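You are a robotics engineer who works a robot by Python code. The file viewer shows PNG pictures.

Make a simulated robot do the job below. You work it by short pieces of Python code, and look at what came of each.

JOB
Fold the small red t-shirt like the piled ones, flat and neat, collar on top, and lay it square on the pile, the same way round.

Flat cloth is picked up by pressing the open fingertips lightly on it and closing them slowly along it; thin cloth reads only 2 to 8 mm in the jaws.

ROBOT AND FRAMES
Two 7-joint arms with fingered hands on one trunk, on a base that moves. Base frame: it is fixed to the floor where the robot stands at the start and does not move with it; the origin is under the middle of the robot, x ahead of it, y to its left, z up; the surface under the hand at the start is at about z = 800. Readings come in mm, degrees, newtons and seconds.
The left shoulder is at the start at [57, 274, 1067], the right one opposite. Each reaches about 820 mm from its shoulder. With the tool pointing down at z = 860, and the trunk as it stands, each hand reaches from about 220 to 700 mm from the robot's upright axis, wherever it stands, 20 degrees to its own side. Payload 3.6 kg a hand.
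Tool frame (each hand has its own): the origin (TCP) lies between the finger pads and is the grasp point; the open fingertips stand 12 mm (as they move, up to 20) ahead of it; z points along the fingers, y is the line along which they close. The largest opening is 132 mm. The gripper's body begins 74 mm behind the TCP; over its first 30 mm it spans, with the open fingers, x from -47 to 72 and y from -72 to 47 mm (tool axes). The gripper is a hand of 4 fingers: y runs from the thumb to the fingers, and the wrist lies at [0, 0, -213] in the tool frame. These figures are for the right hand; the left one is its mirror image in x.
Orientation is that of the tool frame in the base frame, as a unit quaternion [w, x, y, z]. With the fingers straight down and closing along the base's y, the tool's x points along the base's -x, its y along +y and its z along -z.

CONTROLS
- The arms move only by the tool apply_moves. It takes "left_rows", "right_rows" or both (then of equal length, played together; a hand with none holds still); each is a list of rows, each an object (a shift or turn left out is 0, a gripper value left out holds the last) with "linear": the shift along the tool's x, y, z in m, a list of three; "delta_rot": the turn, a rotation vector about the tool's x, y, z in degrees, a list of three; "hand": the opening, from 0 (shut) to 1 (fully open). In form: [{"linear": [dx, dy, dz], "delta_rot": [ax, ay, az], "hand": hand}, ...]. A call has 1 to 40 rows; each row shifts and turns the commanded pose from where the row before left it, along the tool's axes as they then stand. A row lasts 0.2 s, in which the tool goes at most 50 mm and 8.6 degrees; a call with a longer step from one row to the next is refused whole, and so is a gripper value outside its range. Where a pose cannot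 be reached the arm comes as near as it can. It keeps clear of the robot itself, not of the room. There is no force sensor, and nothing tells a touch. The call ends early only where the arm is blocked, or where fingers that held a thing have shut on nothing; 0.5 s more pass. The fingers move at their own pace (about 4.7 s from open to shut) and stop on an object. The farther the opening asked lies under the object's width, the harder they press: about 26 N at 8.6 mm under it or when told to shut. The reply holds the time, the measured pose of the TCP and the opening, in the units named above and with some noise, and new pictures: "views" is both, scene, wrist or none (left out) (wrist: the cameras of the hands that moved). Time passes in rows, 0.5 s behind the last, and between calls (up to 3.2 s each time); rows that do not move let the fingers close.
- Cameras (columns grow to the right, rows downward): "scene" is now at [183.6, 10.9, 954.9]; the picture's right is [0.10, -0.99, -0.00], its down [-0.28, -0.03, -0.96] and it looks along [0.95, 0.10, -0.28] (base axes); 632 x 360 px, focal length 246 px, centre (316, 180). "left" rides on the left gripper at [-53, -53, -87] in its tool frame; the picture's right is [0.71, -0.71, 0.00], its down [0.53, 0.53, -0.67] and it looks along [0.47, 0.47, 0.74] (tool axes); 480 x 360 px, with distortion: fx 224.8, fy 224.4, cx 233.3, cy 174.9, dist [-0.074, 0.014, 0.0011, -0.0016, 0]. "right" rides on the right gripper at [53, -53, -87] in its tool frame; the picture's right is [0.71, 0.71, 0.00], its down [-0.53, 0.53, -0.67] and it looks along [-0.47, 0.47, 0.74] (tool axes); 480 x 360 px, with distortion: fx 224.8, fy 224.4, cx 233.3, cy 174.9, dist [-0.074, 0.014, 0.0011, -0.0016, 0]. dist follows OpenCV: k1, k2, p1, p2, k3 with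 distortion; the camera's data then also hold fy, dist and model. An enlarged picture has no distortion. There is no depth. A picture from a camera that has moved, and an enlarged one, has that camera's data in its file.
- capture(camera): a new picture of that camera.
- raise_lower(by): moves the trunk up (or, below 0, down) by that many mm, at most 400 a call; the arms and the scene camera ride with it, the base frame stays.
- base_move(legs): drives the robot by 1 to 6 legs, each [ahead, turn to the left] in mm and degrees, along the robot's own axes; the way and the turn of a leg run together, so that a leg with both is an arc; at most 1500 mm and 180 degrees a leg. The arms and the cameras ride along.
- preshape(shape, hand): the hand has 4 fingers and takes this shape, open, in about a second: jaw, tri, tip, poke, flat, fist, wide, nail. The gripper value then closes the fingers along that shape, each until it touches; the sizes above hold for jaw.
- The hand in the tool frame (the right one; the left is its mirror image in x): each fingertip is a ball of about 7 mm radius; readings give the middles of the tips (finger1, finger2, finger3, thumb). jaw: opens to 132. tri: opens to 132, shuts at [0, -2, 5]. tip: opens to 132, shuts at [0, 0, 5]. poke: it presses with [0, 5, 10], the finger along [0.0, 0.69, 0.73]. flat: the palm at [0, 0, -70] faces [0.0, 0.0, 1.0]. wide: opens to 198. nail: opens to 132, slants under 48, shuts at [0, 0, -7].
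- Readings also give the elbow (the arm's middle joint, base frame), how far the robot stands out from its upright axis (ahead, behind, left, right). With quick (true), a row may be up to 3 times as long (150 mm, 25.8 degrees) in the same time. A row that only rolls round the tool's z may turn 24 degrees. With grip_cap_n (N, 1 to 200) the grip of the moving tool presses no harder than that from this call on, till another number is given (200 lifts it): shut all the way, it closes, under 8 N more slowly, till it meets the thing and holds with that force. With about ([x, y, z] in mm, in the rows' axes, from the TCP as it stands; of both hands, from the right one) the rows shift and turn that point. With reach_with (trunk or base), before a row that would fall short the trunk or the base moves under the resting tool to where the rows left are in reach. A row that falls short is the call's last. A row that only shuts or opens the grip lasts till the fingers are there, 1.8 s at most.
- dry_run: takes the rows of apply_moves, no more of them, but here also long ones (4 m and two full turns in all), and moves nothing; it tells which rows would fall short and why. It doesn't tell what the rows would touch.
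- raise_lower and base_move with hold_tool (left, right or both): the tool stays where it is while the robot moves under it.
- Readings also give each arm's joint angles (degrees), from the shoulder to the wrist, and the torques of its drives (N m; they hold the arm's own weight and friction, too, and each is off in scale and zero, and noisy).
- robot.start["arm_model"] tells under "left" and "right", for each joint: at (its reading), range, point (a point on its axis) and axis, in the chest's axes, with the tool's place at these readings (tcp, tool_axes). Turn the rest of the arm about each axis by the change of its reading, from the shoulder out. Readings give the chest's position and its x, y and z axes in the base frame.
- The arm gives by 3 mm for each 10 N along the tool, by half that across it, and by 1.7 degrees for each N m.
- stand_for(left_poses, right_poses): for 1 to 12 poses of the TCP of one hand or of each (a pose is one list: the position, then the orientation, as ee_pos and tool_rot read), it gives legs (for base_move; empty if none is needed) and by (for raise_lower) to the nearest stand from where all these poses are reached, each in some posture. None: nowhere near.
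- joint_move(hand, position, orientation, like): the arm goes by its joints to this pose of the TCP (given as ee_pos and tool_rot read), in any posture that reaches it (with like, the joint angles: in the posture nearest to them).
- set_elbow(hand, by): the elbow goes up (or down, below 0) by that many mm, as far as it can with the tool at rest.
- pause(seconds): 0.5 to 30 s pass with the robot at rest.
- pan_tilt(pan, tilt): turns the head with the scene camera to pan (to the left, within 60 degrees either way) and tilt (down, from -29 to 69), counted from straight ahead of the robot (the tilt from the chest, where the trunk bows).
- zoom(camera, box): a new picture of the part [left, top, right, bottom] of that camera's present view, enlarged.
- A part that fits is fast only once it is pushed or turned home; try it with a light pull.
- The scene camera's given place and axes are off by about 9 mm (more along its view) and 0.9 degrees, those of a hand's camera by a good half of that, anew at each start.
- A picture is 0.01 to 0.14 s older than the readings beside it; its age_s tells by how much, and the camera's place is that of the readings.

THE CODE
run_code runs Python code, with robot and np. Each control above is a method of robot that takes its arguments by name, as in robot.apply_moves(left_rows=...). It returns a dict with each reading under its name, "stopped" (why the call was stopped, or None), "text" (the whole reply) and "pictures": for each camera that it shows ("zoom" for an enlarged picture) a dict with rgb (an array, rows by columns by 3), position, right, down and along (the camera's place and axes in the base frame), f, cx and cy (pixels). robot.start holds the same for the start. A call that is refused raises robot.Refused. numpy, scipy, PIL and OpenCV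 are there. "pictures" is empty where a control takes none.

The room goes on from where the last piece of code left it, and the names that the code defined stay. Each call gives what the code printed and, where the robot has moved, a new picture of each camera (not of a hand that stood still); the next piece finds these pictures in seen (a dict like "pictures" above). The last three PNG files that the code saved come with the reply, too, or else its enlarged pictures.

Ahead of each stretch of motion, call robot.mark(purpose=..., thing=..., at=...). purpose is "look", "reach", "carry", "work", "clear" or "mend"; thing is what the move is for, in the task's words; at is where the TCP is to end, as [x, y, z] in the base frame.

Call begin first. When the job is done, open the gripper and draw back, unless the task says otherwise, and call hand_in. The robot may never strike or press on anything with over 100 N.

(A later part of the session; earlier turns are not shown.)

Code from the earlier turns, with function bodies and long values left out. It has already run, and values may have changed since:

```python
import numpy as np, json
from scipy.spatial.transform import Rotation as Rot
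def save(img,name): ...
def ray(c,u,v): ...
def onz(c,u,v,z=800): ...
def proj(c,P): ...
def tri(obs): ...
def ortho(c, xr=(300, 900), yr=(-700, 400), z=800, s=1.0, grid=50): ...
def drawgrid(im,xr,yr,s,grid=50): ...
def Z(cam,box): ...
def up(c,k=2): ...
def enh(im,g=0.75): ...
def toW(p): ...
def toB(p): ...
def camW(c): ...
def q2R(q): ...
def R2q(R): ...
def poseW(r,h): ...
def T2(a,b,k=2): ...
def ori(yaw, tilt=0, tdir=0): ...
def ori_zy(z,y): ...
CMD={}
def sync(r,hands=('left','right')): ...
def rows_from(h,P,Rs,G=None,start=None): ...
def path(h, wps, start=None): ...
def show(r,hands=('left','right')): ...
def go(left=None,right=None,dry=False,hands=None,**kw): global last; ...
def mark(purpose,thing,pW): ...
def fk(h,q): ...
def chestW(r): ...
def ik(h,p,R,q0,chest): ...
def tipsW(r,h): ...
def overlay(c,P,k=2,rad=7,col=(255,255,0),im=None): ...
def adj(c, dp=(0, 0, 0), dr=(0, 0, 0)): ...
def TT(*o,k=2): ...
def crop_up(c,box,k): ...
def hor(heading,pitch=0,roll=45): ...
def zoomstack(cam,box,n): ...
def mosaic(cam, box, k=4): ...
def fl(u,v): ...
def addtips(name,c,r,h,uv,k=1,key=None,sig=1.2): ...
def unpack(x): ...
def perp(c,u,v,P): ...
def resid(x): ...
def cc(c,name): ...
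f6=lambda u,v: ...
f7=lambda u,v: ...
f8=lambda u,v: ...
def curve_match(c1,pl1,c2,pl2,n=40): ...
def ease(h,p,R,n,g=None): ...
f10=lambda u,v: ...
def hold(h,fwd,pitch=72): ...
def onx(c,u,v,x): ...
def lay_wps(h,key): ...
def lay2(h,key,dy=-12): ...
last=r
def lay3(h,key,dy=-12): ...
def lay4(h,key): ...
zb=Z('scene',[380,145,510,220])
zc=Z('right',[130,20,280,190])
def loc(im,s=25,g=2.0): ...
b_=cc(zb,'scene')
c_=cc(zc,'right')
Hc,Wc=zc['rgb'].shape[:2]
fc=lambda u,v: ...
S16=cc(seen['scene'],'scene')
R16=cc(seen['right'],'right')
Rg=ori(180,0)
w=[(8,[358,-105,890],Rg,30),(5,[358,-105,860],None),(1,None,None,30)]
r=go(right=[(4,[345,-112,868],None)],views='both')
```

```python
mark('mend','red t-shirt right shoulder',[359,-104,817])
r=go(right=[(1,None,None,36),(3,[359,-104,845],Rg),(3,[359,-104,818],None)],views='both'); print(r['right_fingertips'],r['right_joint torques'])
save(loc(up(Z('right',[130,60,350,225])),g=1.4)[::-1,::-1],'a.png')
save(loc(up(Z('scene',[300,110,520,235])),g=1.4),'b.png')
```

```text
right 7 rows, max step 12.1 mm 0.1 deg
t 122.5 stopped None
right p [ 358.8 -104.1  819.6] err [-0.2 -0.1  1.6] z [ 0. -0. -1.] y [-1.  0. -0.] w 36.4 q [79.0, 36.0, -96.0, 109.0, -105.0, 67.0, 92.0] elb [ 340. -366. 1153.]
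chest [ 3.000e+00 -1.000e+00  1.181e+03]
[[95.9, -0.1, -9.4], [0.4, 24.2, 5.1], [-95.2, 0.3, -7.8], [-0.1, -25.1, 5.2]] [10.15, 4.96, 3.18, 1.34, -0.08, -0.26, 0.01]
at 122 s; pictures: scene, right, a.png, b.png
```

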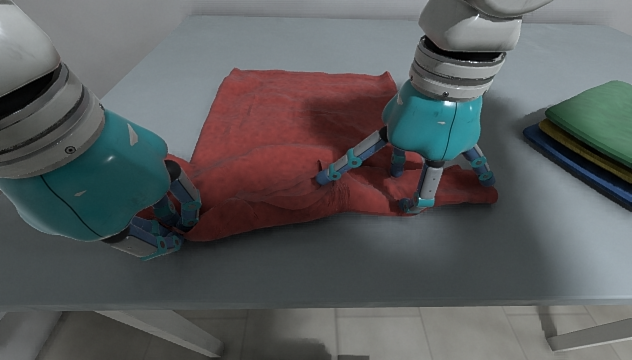

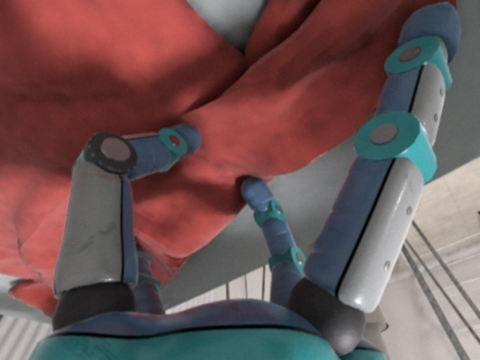

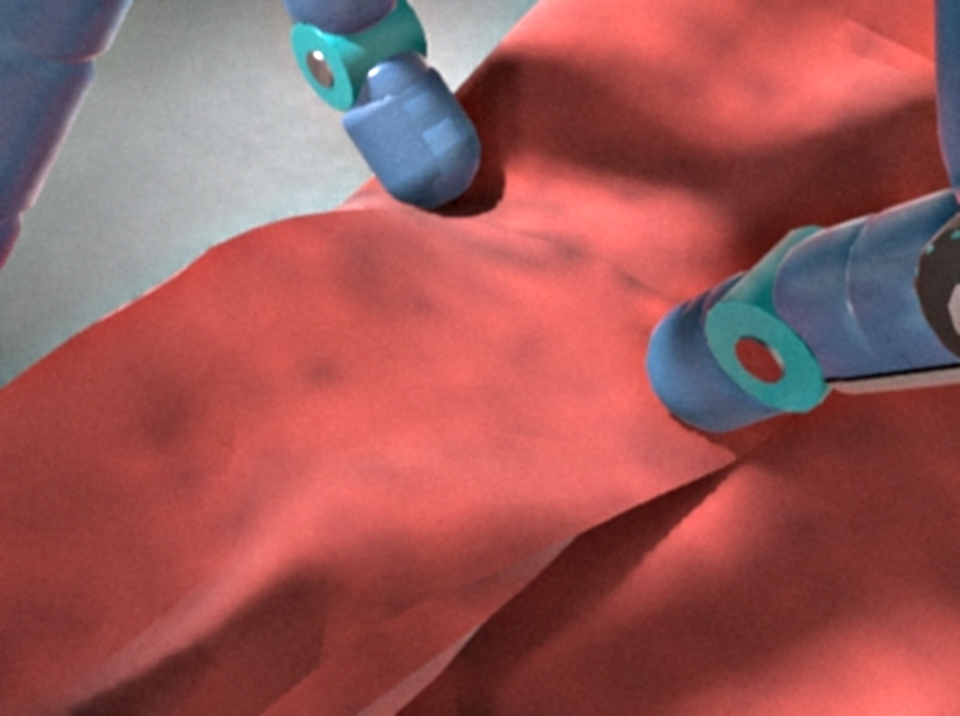

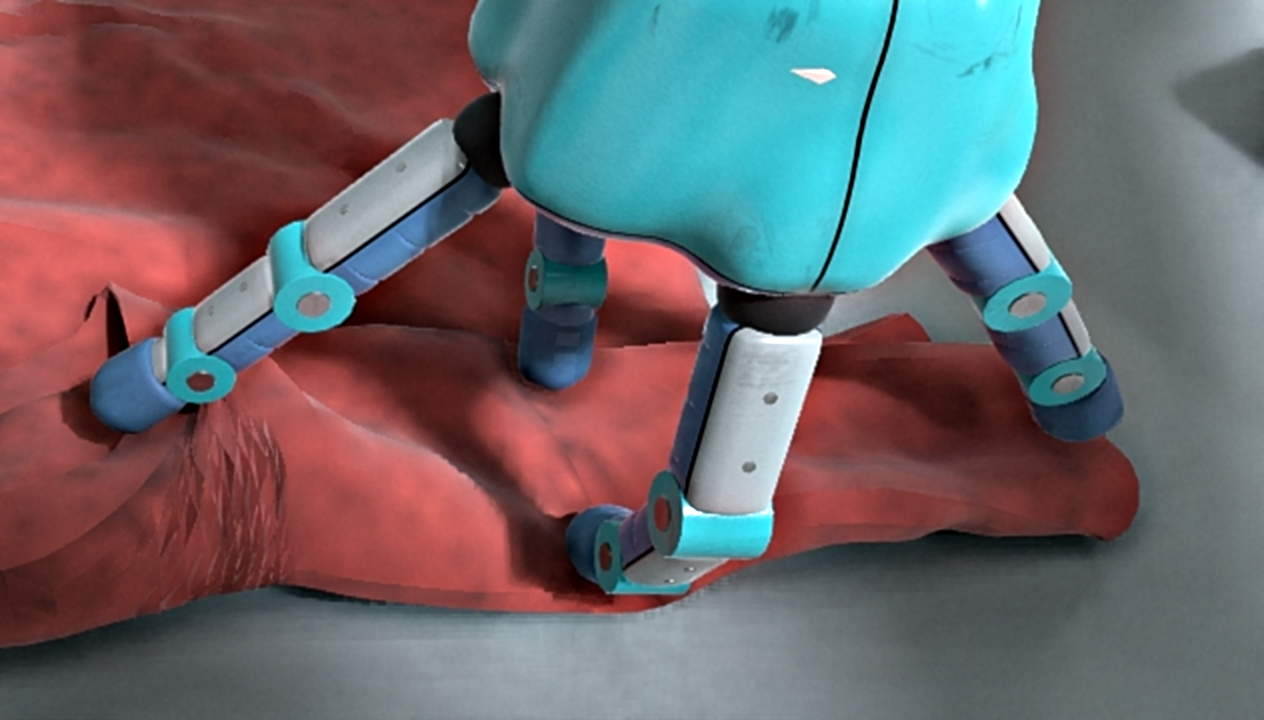

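```python
r=go(right=[(1,[359,-104,817],None,26),(1,None,None,14),(1,None,None,0),(1,None,None)],views='both'); print(r['right_fingertips'],r['right_joint torques'])
save(loc(up(Z('right',[130,60,350,225])),g=1.4)[::-1,::-1],'a.png')
save(loc(up(Z('scene',[300,110,520,235])),g=1.4),'b.png')
```

```text
right 4 rows, max step 1.0 mm 0.0 deg
t 124.1 stopped None
right p [ 358.7 -104.3  818.1] err [-0.3 -0.3  1.1] z [-0. -0. -1.] y [-1.  0.  0.] w 14.5 q [79.0, 36.0, -96.0, 109.0, -105.0, 67.0, 92.0] elb [ 340. -366. 1153.]
chest [ 3.000e+00 -1.000e+00  1.181e+03]
[[79.0, 0.3, 2.0], [0.6, 6.6, 1.5], [-85.3, -0.1, 0.4], [-0.3, -8.7, 2.6]] [10.98, 5.76, 3.35, 1.22, -0.07, 0.12, -0.02]
at 125 s; pictures: scene, right, a.png, b.png
```

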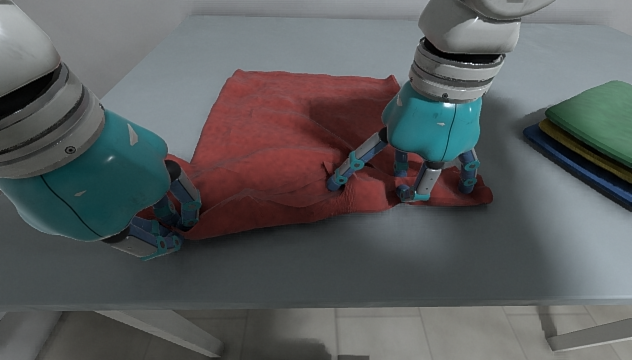

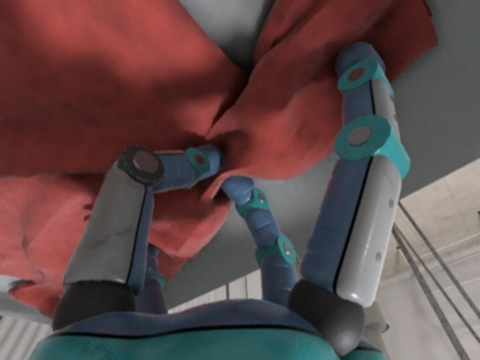

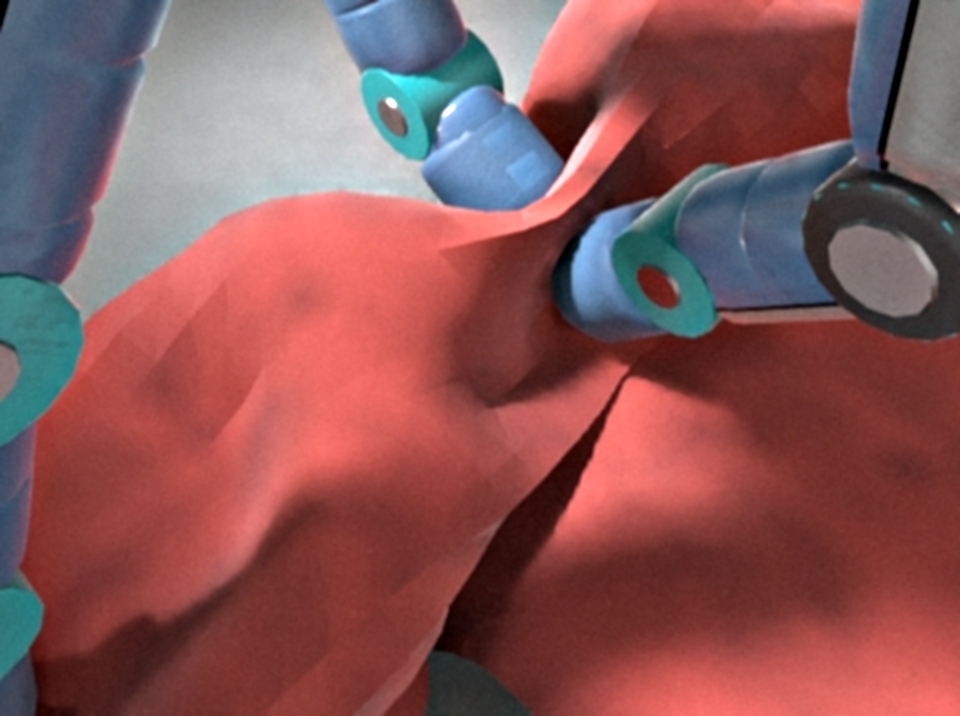

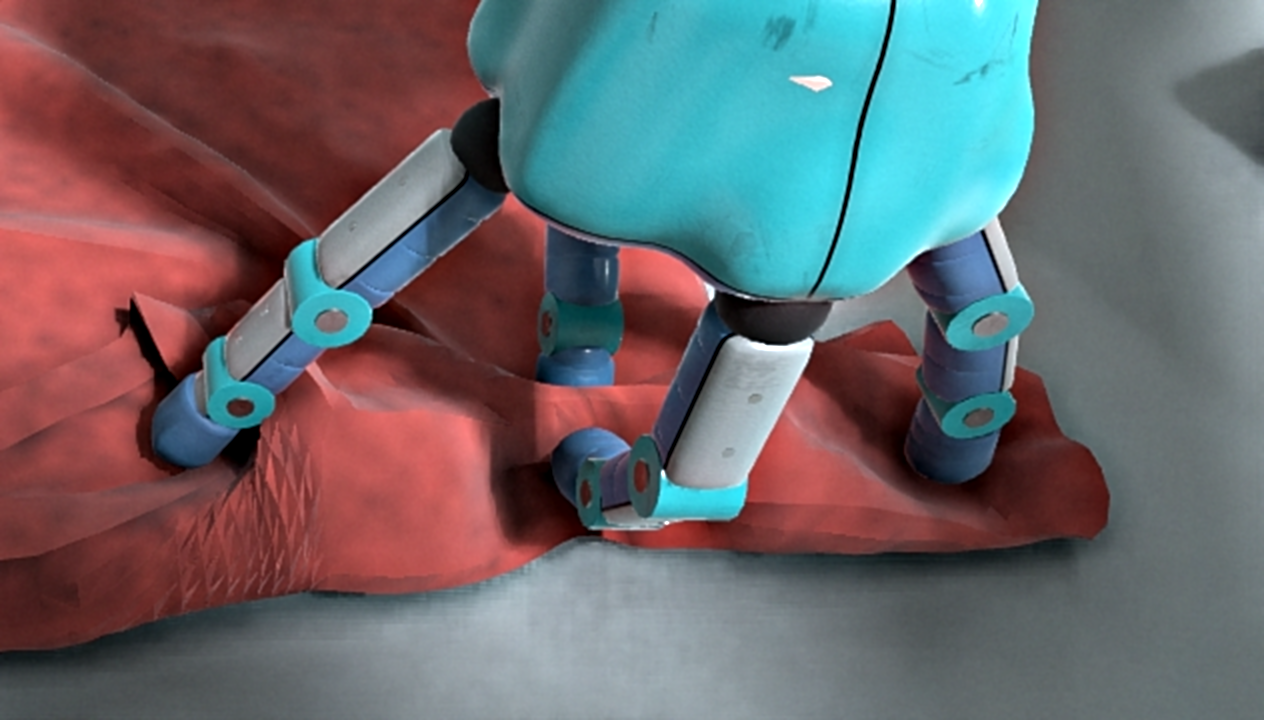

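```python
mark('work','red t-shirt: turn the shoulder flap back',[280,-135,840])
r=go(right=[(5,[340,-112,872],None)],views='both'); print(r['right_fingertips'])
M17=mosaic('scene',[120,40,560,300],2.8); save(enh(M17['rgb']),'a.png')
save(loc(up(robot.capture(camera='right')['pictures']['right']),g=1.4)[::-1,::-1],'c.png')
```

```text
right 5 rows, max step 11.7 mm 0.0 deg
t 126.3 stopped None
right p [ 339.3 -112.4  871.9] err [-0.7 -0.4 -0.1] z [ 0. -0. -1.] y [-1.  0. -0.] w 14.5 q [84.0, 41.0, -94.0, 119.0, -101.0, 70.0, 96.0] elb [ 338. -382. 1191.]
chest [   4.   -0. 1180.]
[[74.8, -0.1, 4.6], [0.6, 6.6, 1.5], [-75.1, -0.4, 4.3], [-0.3, -8.7, 2.6]]
at 126 s; pictures: scene, right, a.png, c.png
```

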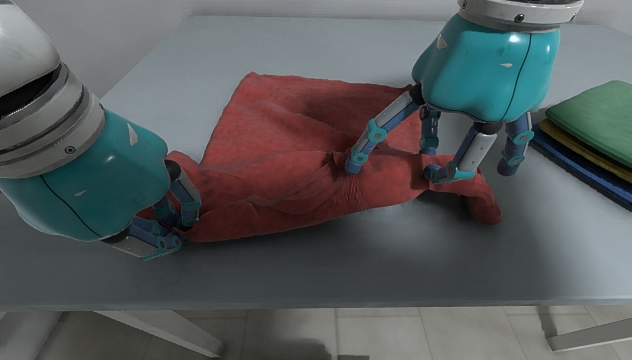

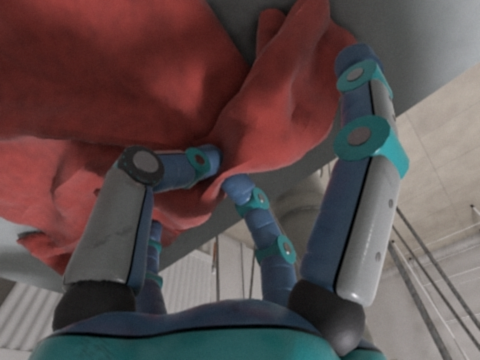

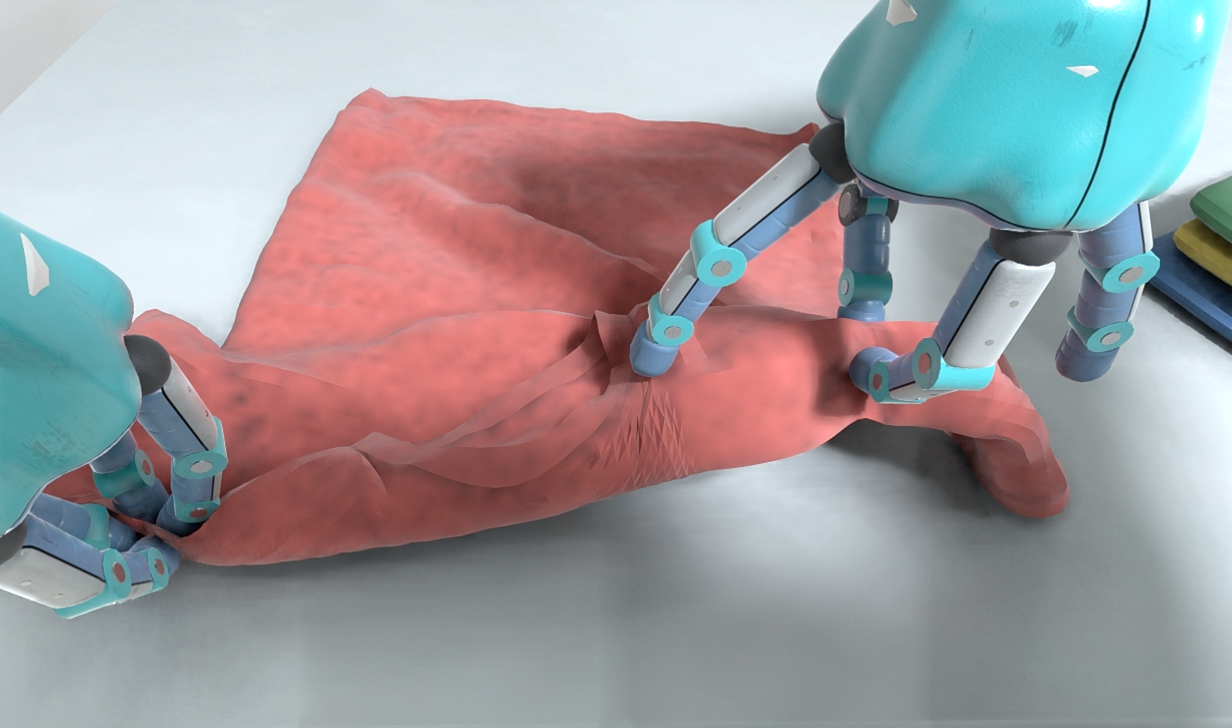

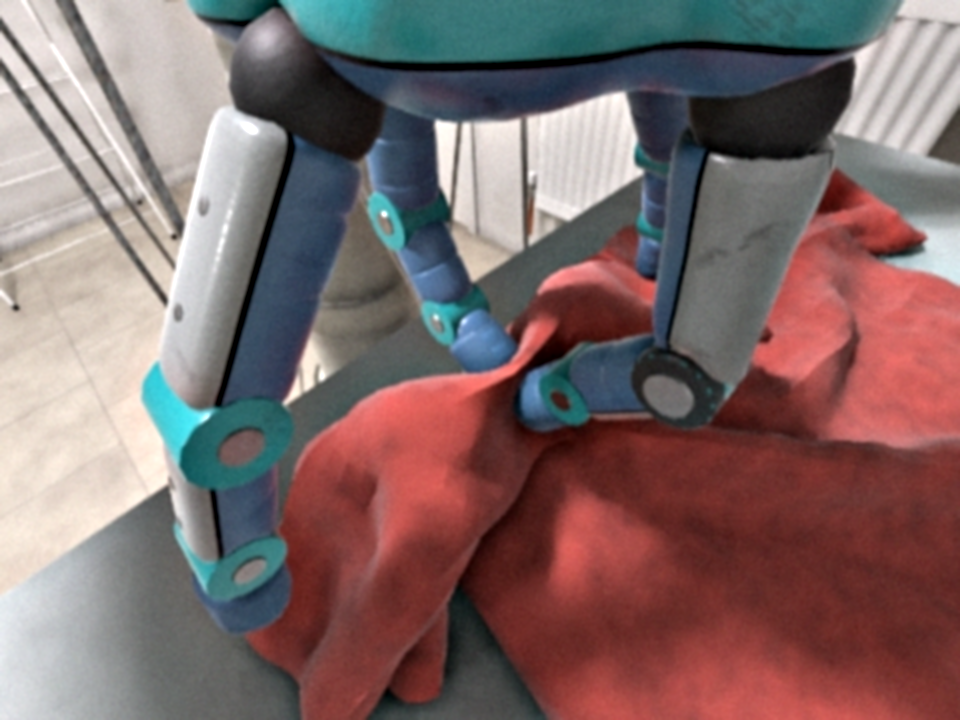

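```python
RLh=ori_zy([0.39,0.12,-0.91],[-0.63,-0.68,-0.38])
RRw=hor(75,10,45)
mark('mend','red t-shirt: hang it from the left shoulder',[460,60,1315])
r=go(right=[(1,None,None,50),(3,[345,-135,935],None)])
r=robot.preshape(shape='jaw',hand='right'); last=r; sync(r,['right'])
wl=[(4,[320,132,880],None),(6,[400,110,1040],ori_zy([0.3,0.03,-0.95],[-0.8,-0.55,-0.25])),(6,[450,75,1220],RLh),(5,[460,60,1315],RLh)]
wr=[(7,[380,-200,1010],ori(165,25,75),64),(14,[415,-170,1040],RRw)]
r=go(left=wl,right=wr,dry=True)
if 'every row is in reach' in r['text']:
    r=go(left=wl,right=wr)
    r=robot.pan_tilt(pan=3,tilt=8); last=r
    M18=mosaic('scene',[170,0,500,360],2.6); save(enh(M18['rgb']),'a.png')
    MR18=mosaic('right',[110,0,350,290],3); save(enh(MR18['rgb'],0.7)[::-1,::-1],'b.png')
```

```text
right 4 rows, max step 34.9 mm 0.0 deg
t 128.3 stopped None
right p [ 345.3 -134.8  935.2] err [0.3 0.2 0.2] z [ 0. -0. -1.] y [-1. -0. -0.] w 50.8 q [89.0, 49.0, -89.0, 123.0, -92.0, 74.0, 92.0] elb [ 324. -411. 1232.]
chest [   3.   -0. 1180.]
left 21 rows, max step 34.4 mm 2.4 deg
right 21 rows, max step 19.9 mm 5.0 deg
every row is in reach
left fingertips at the last pose, as now bent (base frame): [[646.0, 120.0, 1306.0], [643.0, 109.0, 1307.0], [653.0, 107.0, 1312.0], [653.0, 117.0, 1313.0]]
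right fingertips at the last pose, as now bent (base frame): [[514.0, -89.0, 988.0], [523.0, -73.0, 1089.0], [615.0, -117.0, 1089.0], [607.0, -133.0, 988.0]]
left 21 rows, max step 34.4 mm 2.4 deg
right 21 rows, max step 19.9 mm 5.0 deg
t 134.1 stopped None
left p [ 456.7   62.3 1316.9] err [-3.3  2.3  1.9] z [ 0.4   0.12 -0.91] y [-0.63 -0.68 -0.37] w 0.0 q [140.0, 39.0, -94.0, 77.0, -64.0, 93.0, 108.0] elb [ 236.  288. 1456.]
right p [ 416.2 -170.4 1040.1] err [ 1.2 -0.4  0.1] z [ 0.26  0.95 -0.18] y [-0.65  0.31  0.7 ] w 63.4 q [38.0, 78.0, -52.0, 119.0, -16.0, 25.0, 43.0] elb [ 155. -568. 1140.]
chest [ 3.00e+00 -1.00e+00  1.18e+03]
at 138 s; pictures: scene, right, left, a.png, b.png
```

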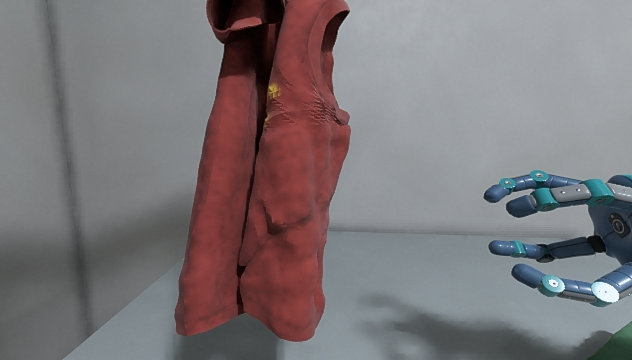

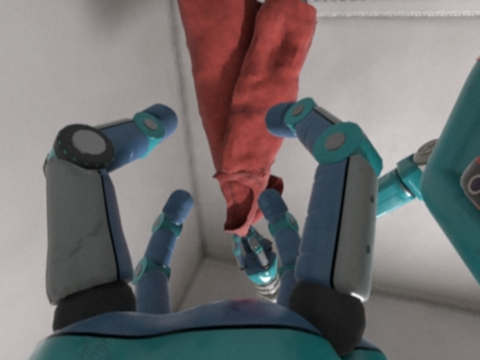

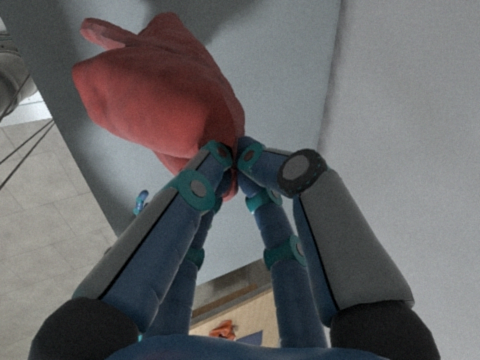

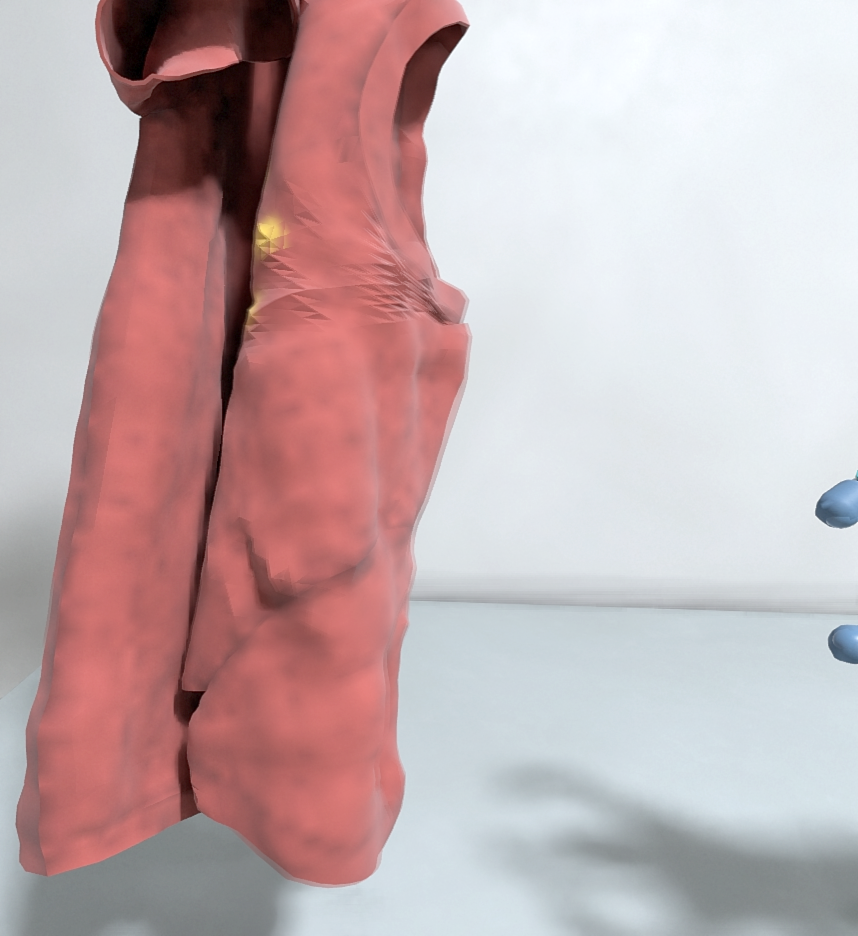

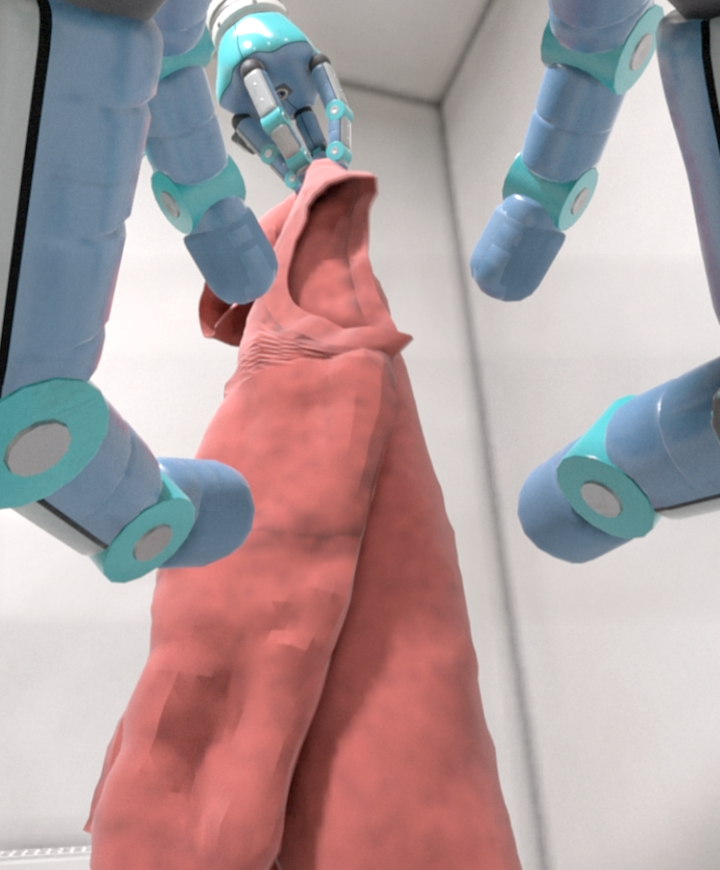

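```python
sync(last)
MR18=mosaic('right',[170,0,330,240],4.5); M18=mosaic('scene',[230,90,370,300],5)
s18=cc(M18,'scene');r18=cc(MR18,'right');H18,W18=MR18['rgb'].shape[:2]
f18=lambda u,v:(r18,W18-1-u,H18-1-v)
save(loc(M18['rgb'],g=2.0),'a.png');save(loc(MR18['rgb'],g=2.0)[::-1,::-1],'b.png')
```

```text
at 143 s; pictures: a.png, b.png
```

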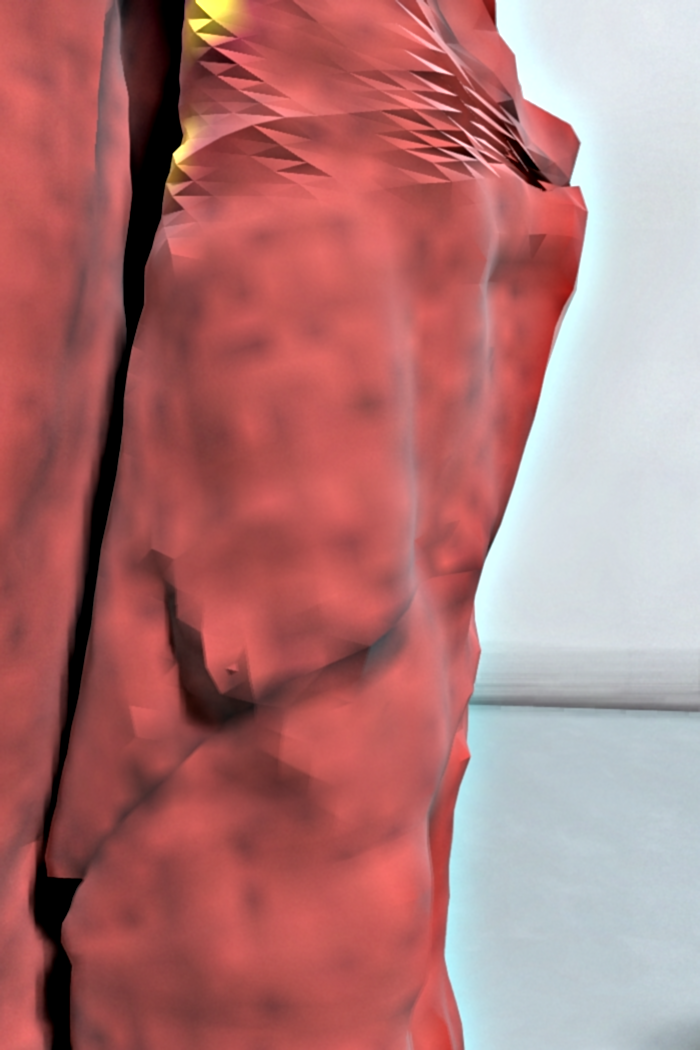

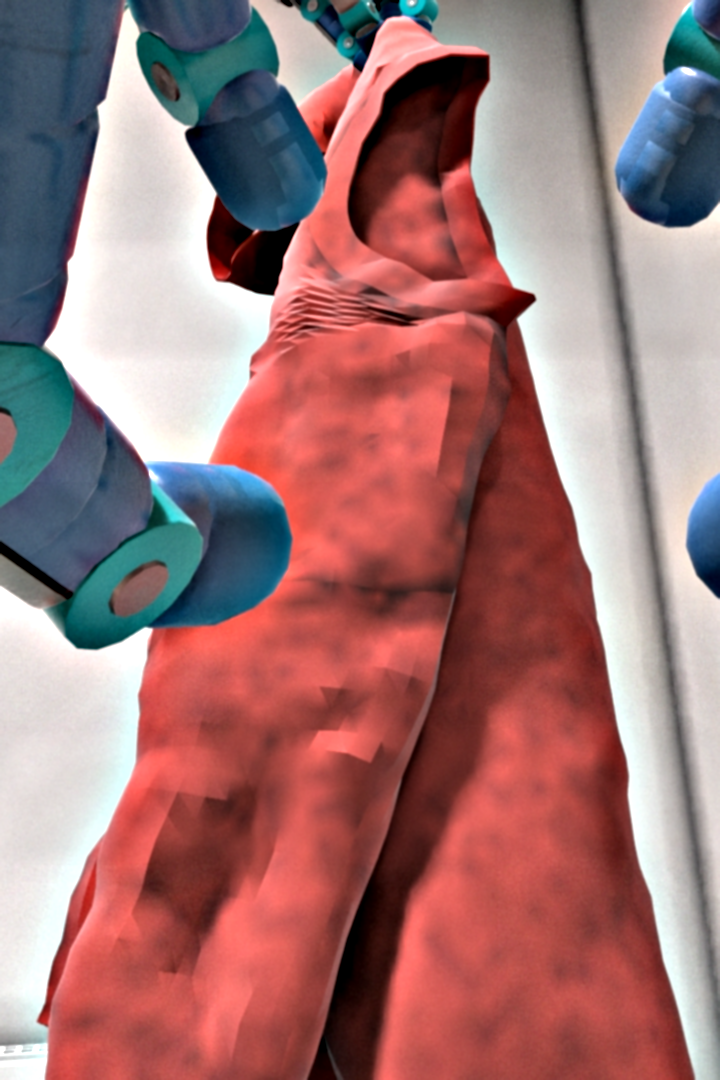

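```python
print('junction',TT((s18,478,572),f18(455,592),k=1))
print('seam',TT((s18,445,574),f18(370,592),k=1),TT((s18,415,592),f18(295,577),k=1))
print('collar low',TT((s18,578,145),f18(534,297),k=1),TT((s18,586,205),f18(470,315),k=1))
print('spike',TT((s18,468,755),f18(345,745),k=1))
print(curve_match(s18,[(570,290),(540,390),(505,500),(478,572),(478,660)],r18,[f18(u,v)[1:] for u,v in [(505,340),(500,420),(470,510),(455,592),(437,690),(400,790)]]))
```

```text
junction (array([ 460.1,    2.3, 1049.7]), array([4.5, 4.5]))
seam (array([ 438.6,    9.7, 1052.3]), array([2.4, 2.4])) (array([ 417.9,   14.2, 1055. ]), array([3.7, 3.7]))
collar low (array([ 483.3,  -15.1, 1142.6]), array([1.1, 1.1])) (array([ 461.7,  -17.3, 1129.5]), array([1., 1.]))
spike (array([ 432.5,    3.8, 1014. ]), array([1.3, 1.3]))
[(array([ 472.,  -15., 1110.]), 0.3), (array([ 467.,   -9., 1087.]), 0.3), (array([ 462.,   -2., 1062.]), 0.1), (array([ 460.,    4., 1045.]), 0.6), (array([ 455.,    3., 1026.]), 0.1)]
at 143 s; pictures: none, as the robot has not moved
```

```python
pL,RLc=CMD['left']
Rz=Rot.from_euler('z',-38,degrees=True).as_matrix()
pj=pL+Rz@(np.array([461,3,1047.])-pL); print(pj)
RR=hor(126,-5,45)
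mark('reach','red t-shirt right shoulder',pj)
wl=ease('left',pL,Rz@RLc,12); wr=ease('right',pj-RR[:,2]*75,RR,12,56)
r=go(left=wl,right=wr,dry=True)
if 'every row is in reach' in r['text']:
    r=go(left=wl,right=wr)
    r=robot.pause(seconds=1.0); last=r
    MR19=mosaic('right',[150,0,330,240],4.2); M19=mosaic('scene',[200,90,380,300],5)
    s19=cc(M19,'scene');r19=cc(MR19,'right');H19,W19=MR19['rgb'].shape[:2]
    f19=lambda u,v:(r19,W19-1-u,H19-1-v)
    save(loc(M19['rgb'],g=1.7),'a.png');save(loc(MR19['rgb'],g=1.7)[::-1,::-1],'b.png')
```

```text
[ 423.60798915   12.98141838 1047.        ]
left 12 rows, max step 0.0 mm 4.2 deg
right 12 rows, max step 14.6 mm 5.8 deg
every row is in reach
left fingertips at the last pose, as now bent (base frame): [[650.0, 118.0, 1306.0], [641.0, 112.0, 1307.0], [647.0, 103.0, 1312.0], [653.0, 112.0, 1313.0]]
right fingertips at the last pose, as now bent (base frame): [[608.0, -1.0, 1014.0], [610.0, -5.0, 1068.0], [660.0, 18.0, 1069.0], [657.0, 24.0, 1014.0]]
left 12 rows, max step 0.0 mm 4.2 deg
right 12 rows, max step 14.6 mm 5.8 deg
t 146.8 stopped None
left p [ 456.9   62.2 1317. ] err [ 0.1 -0.1 -0.2] z [ 0.38 -0.15 -0.91] y [-0.92 -0.15 -0.36] w 0.0 q [132.0, 48.0, -84.0, 84.0, -64.0, 85.0, 74.0] elb [ 250.  344. 1433.]
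right p [ 467.5  -47.2 1041.8] err [0.  0.3 1.3] z [-0.59  0.81  0.09] y [-0.54 -0.47  0.7 ] w 55.6 q [66.0, 25.0, -61.0, 44.0, -15.0, 98.0, 35.0] elb [ 331. -329. 1085.]
chest [ 3.000e+00 -1.000e+00  1.181e+03]
at 148 s; pictures: scene, right, left, a.png, b.png
```

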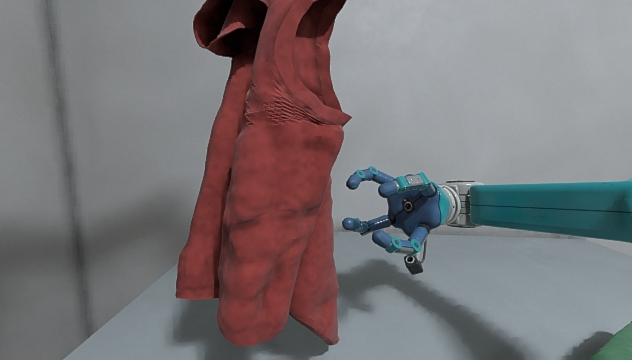

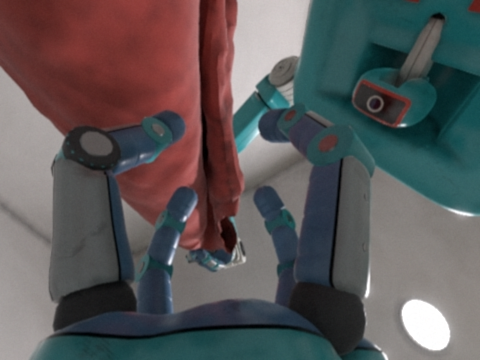

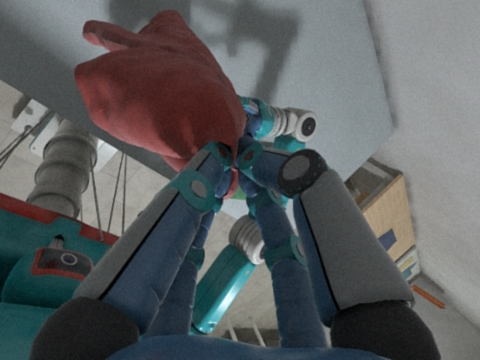

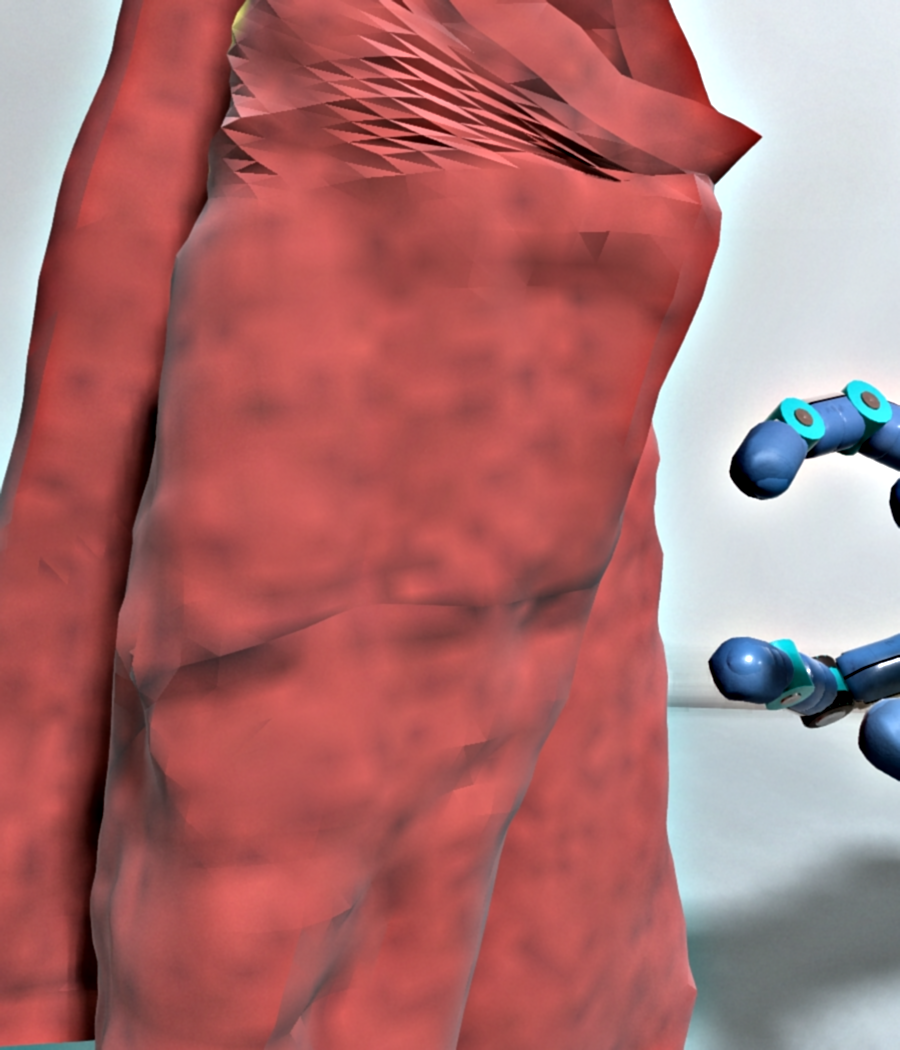

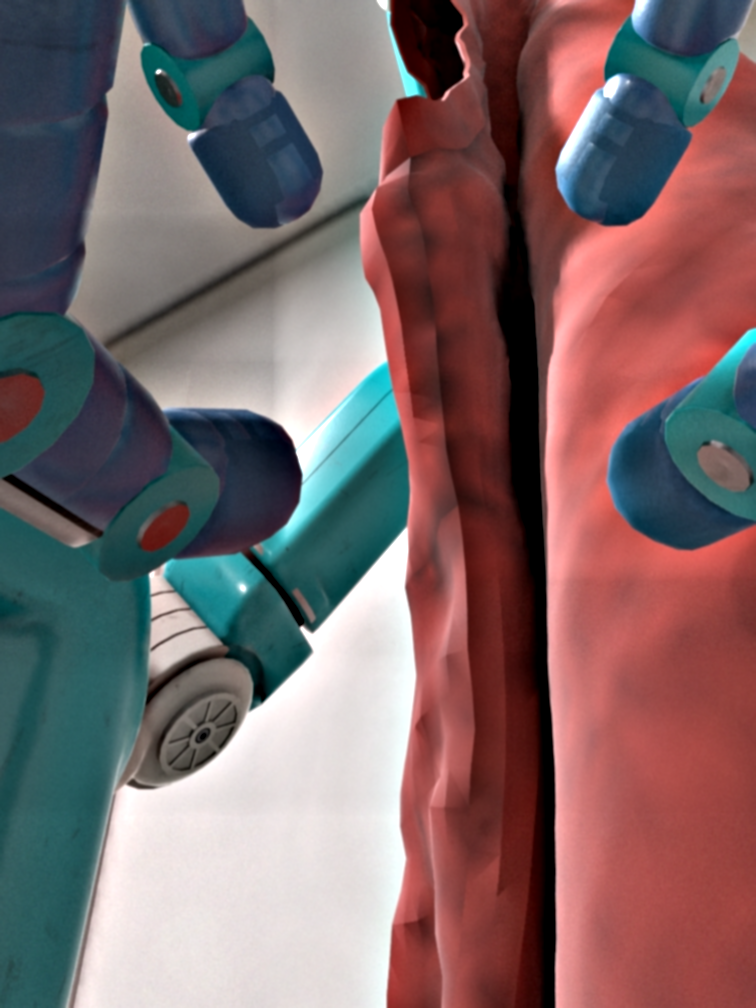

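```python
pj,e=TT((s19,598,585),f19(465,490),k=1); print(pj,e)
print(curve_match(s19,[(690,300),(640,450),(598,585),(560,700)],r19,[f19(u,v)[1:] for u,v in [(425,200),(440,340),(462,490),(465,640),(465,800)]]))
sync(last,['right'])
RR=hor(126,-10,45)
pg=pj+RR[:,2]*12+np.array([0,0,-4])
w=[(3,pg-RR[:,2]*35,RR,48),(3,pg,None)]
r=go(right=w,dry=True)
if 'every row is in reach' in r['text'] and np.linalg.norm(pj-[424,13,1047])<15:
    r=go(right=w,views='both')
    save(loc(up(Z('right',[120,30,340,210])),g=1.4)[::-1,::-1],'a.png')
    save(loc(up(Z('scene',[230,130,440,280])),g=1.4),'b.png')
```

```text
[ 433.9    8.2 1051.9] [2.6 2.6]
[(array([ 438.,   -7., 1109.]), 0.4), (array([ 435.,    2., 1078.]), 0.4), (array([ 432.,   10., 1050.]), 0.1), (array([ 427.,   16., 1027.]), 0.3)]
right 6 rows, max step 15.1 mm 1.6 deg
every row is in reach
right fingertips at the last pose, as now bent (base frame): [[582.0, 73.0, 1026.0], [586.0, 66.0, 1074.0], [629.0, 86.0, 1074.0], [626.0, 94.0, 1026.0]]
right 6 rows, max step 15.1 mm 1.6 deg
t 149.4 stopped None
right p [ 426.4   18.3 1049.5] err [-0.6  0.6 -0.5] z [-0.58  0.8   0.17] y [-0.5  -0.51  0.7 ] w 48.6 q [63.0, 23.0, -60.0, 58.0, -14.0, 85.0, 37.0] elb [ 322. -325. 1063.]
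chest [   3.   -0. 1181.]
at 150 s; pictures: scene, right, a.png, b.png
```

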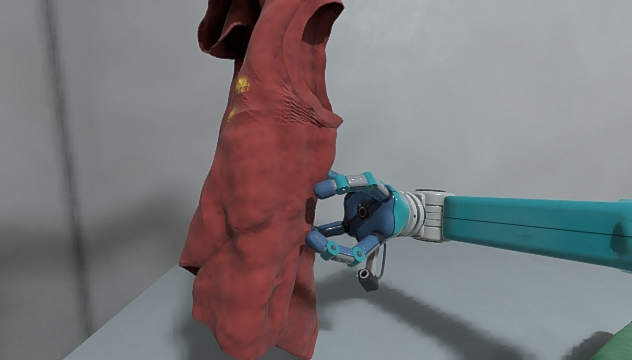

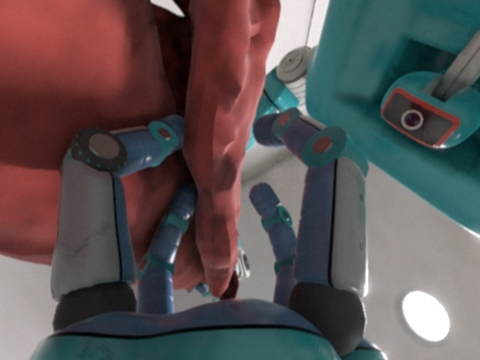

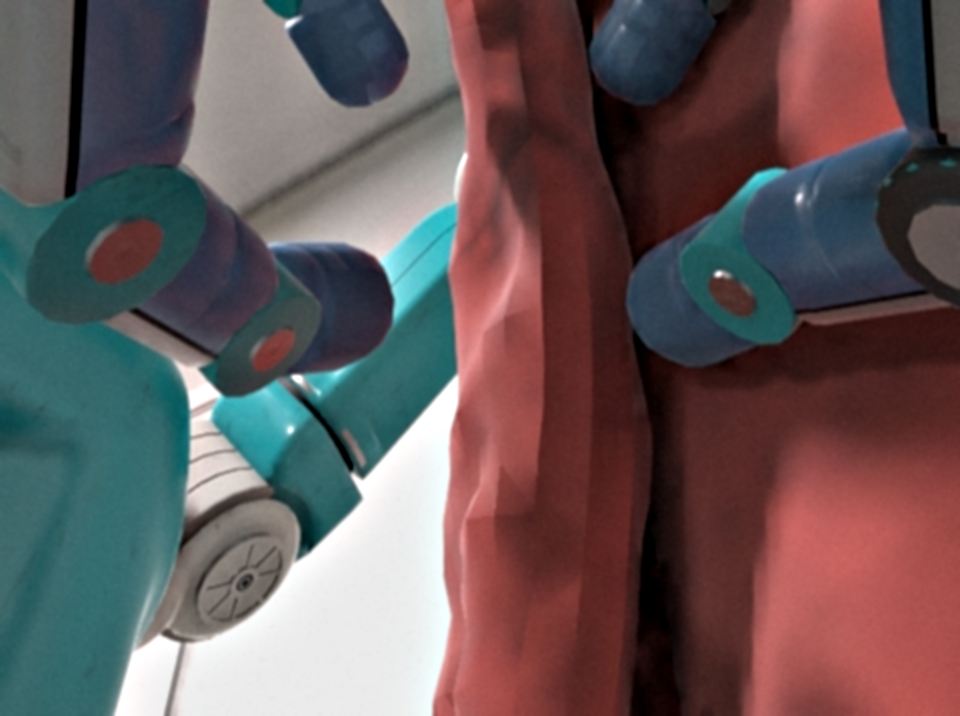

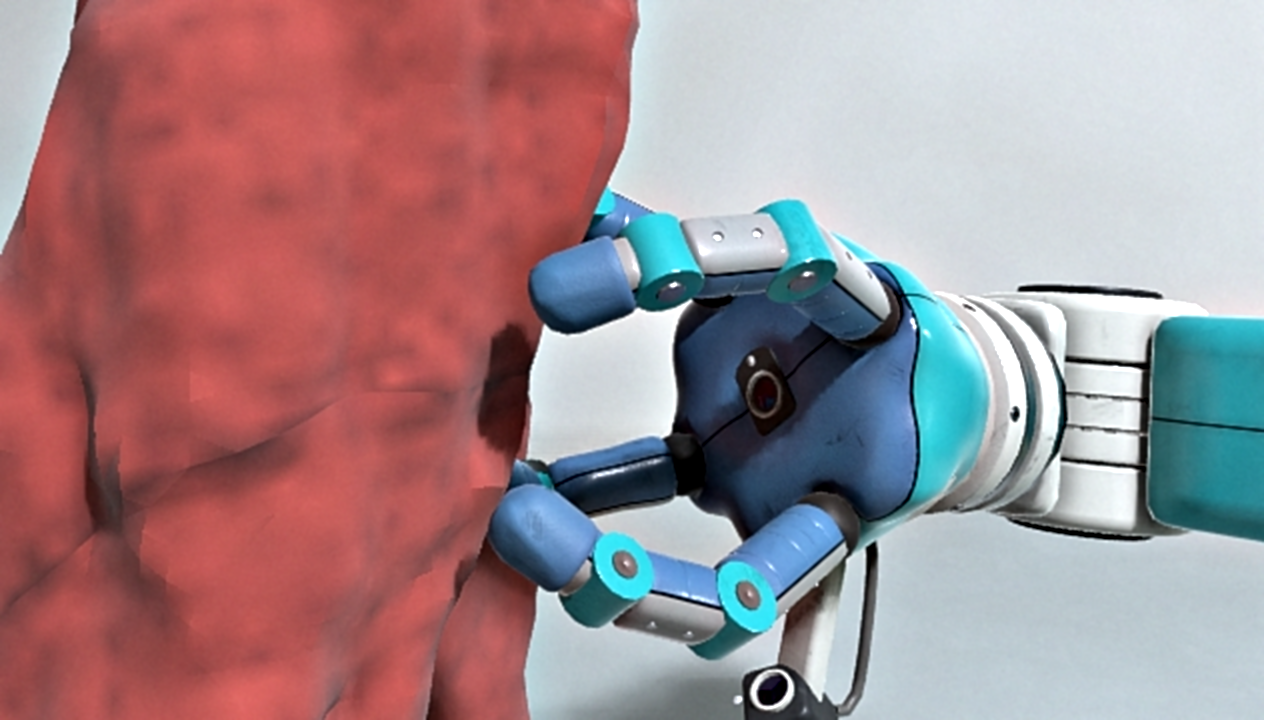

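```python
a=cc(Z('scene',[230,130,440,280]),'scene'); b=cc(Z('right',[120,30,340,210]),'right'); Hb,Wb=b['rgb'].shape[:2]; print(Hb,Wb,a['rgb'].shape)
save(loc(up(b),g=1.4)[::-1,::-1],'a.png');save(loc(up(a),g=1.4),'b.png')
pR,RRc=poseW(last,'right')
res=curve_match(a,[(u/2,v/2) for u,v in [(605,190),(545,330),(528,385),(505,490)]],b,[((2*Wb-1-u)/2,(2*Hb-1-v)/2) for u,v in [(515,0),(535,150),(545,300),(535,500),(520,700)]])
for P,e in res: print(P,e,((P-pR)@RRc).round())
```

```text
358 480 (360, 632, 3)
[ 432.    9. 1085.] 8.8 [-25.  27.  -5.]
[ 434.   13. 1058.] 0.1 [-9.  5. -7.]
[ 433.   16. 1046.] 0.0 [-1. -5. -6.]
[ 430.   20. 1023.] 0.1 [ 16. -21.  -5.]
at 152 s; pictures: a.png, b.png
```

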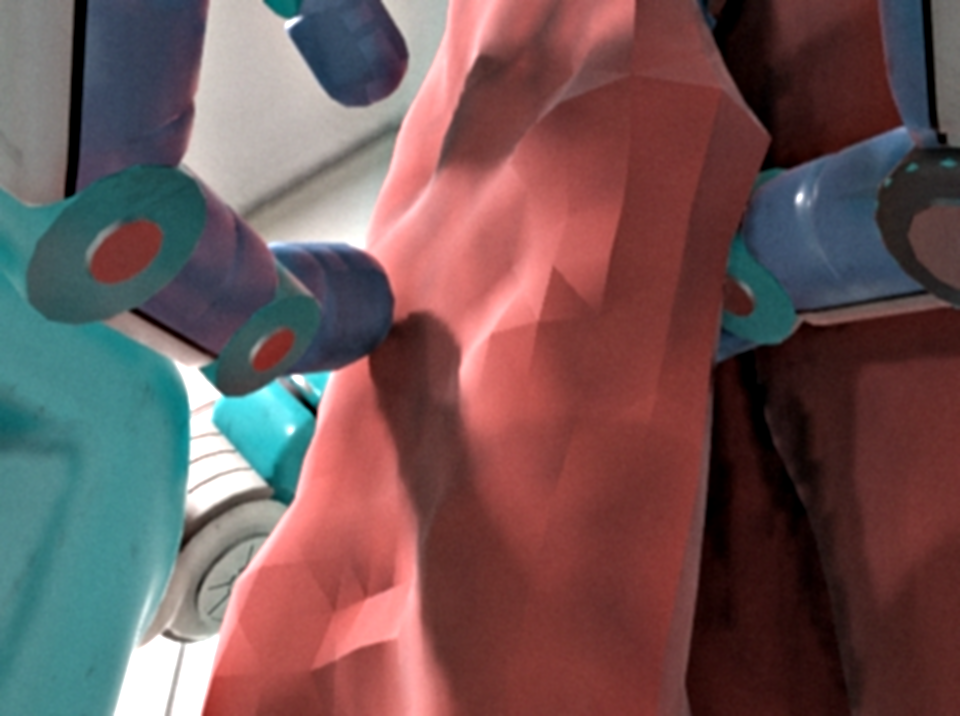

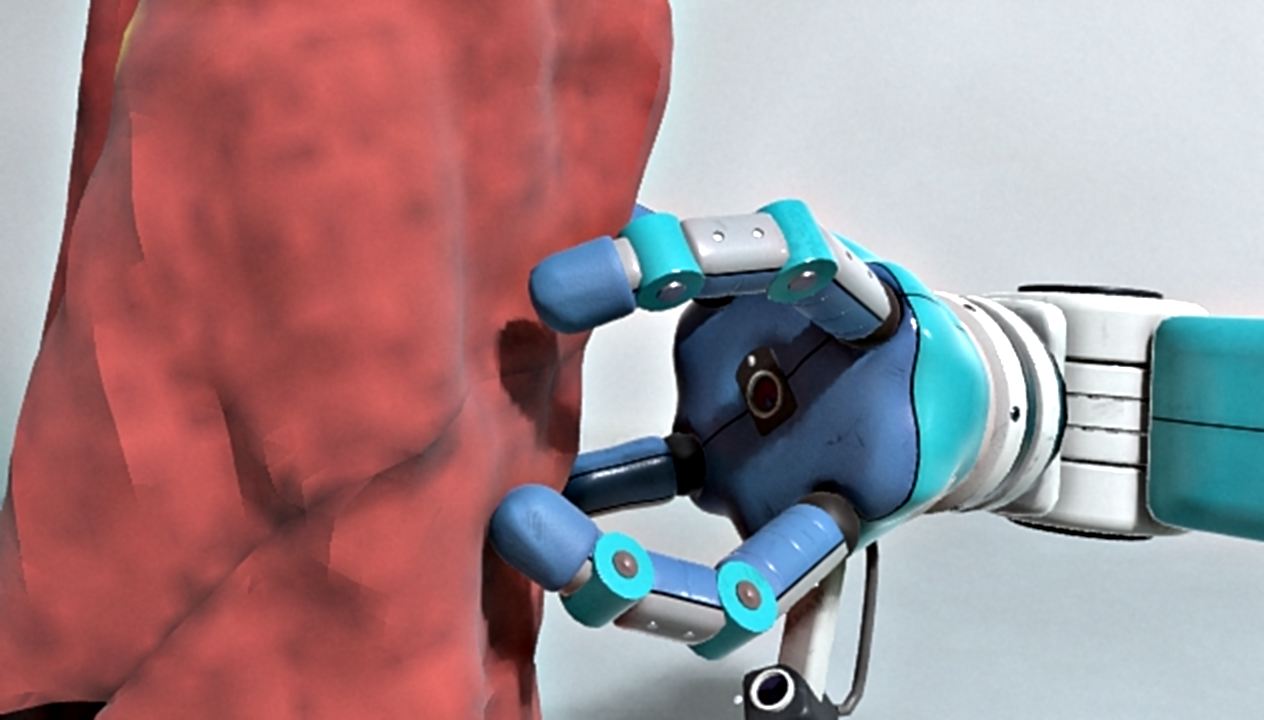

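```python
r=go(right=[(1,None,None,0),(1,None,None,0)],views='both'); print(r['right_fingertips'])
save(loc(up(Z('right',[120,30,340,210])),g=1.4)[::-1,::-1],'a.png')
save(loc(up(Z('scene',[230,130,440,280])),g=1.4),'b.png')
```

```text
right 2 rows, max step 0.0 mm 0.0 deg
t 154.9 stopped None
right p [ 426.6   18.  1049.6] err [-0.4  0.3 -0.4] z [-0.58  0.8   0.17] y [-0.5  -0.51  0.7 ] w 0.0 q [63.0, 23.0, -60.0, 58.0, -14.0, 85.0, 37.0] elb [ 322. -325. 1063.]
chest [ 3.000e+00 -1.000e+00  1.181e+03]
[[9.2, 0.3, 8.7], [-0.2, 8.0, 8.9], [-6.1, -0.7, 7.0], [0.6, -5.0, 5.6]]
at 156 s; pictures: scene, right, a.png, b.png
```

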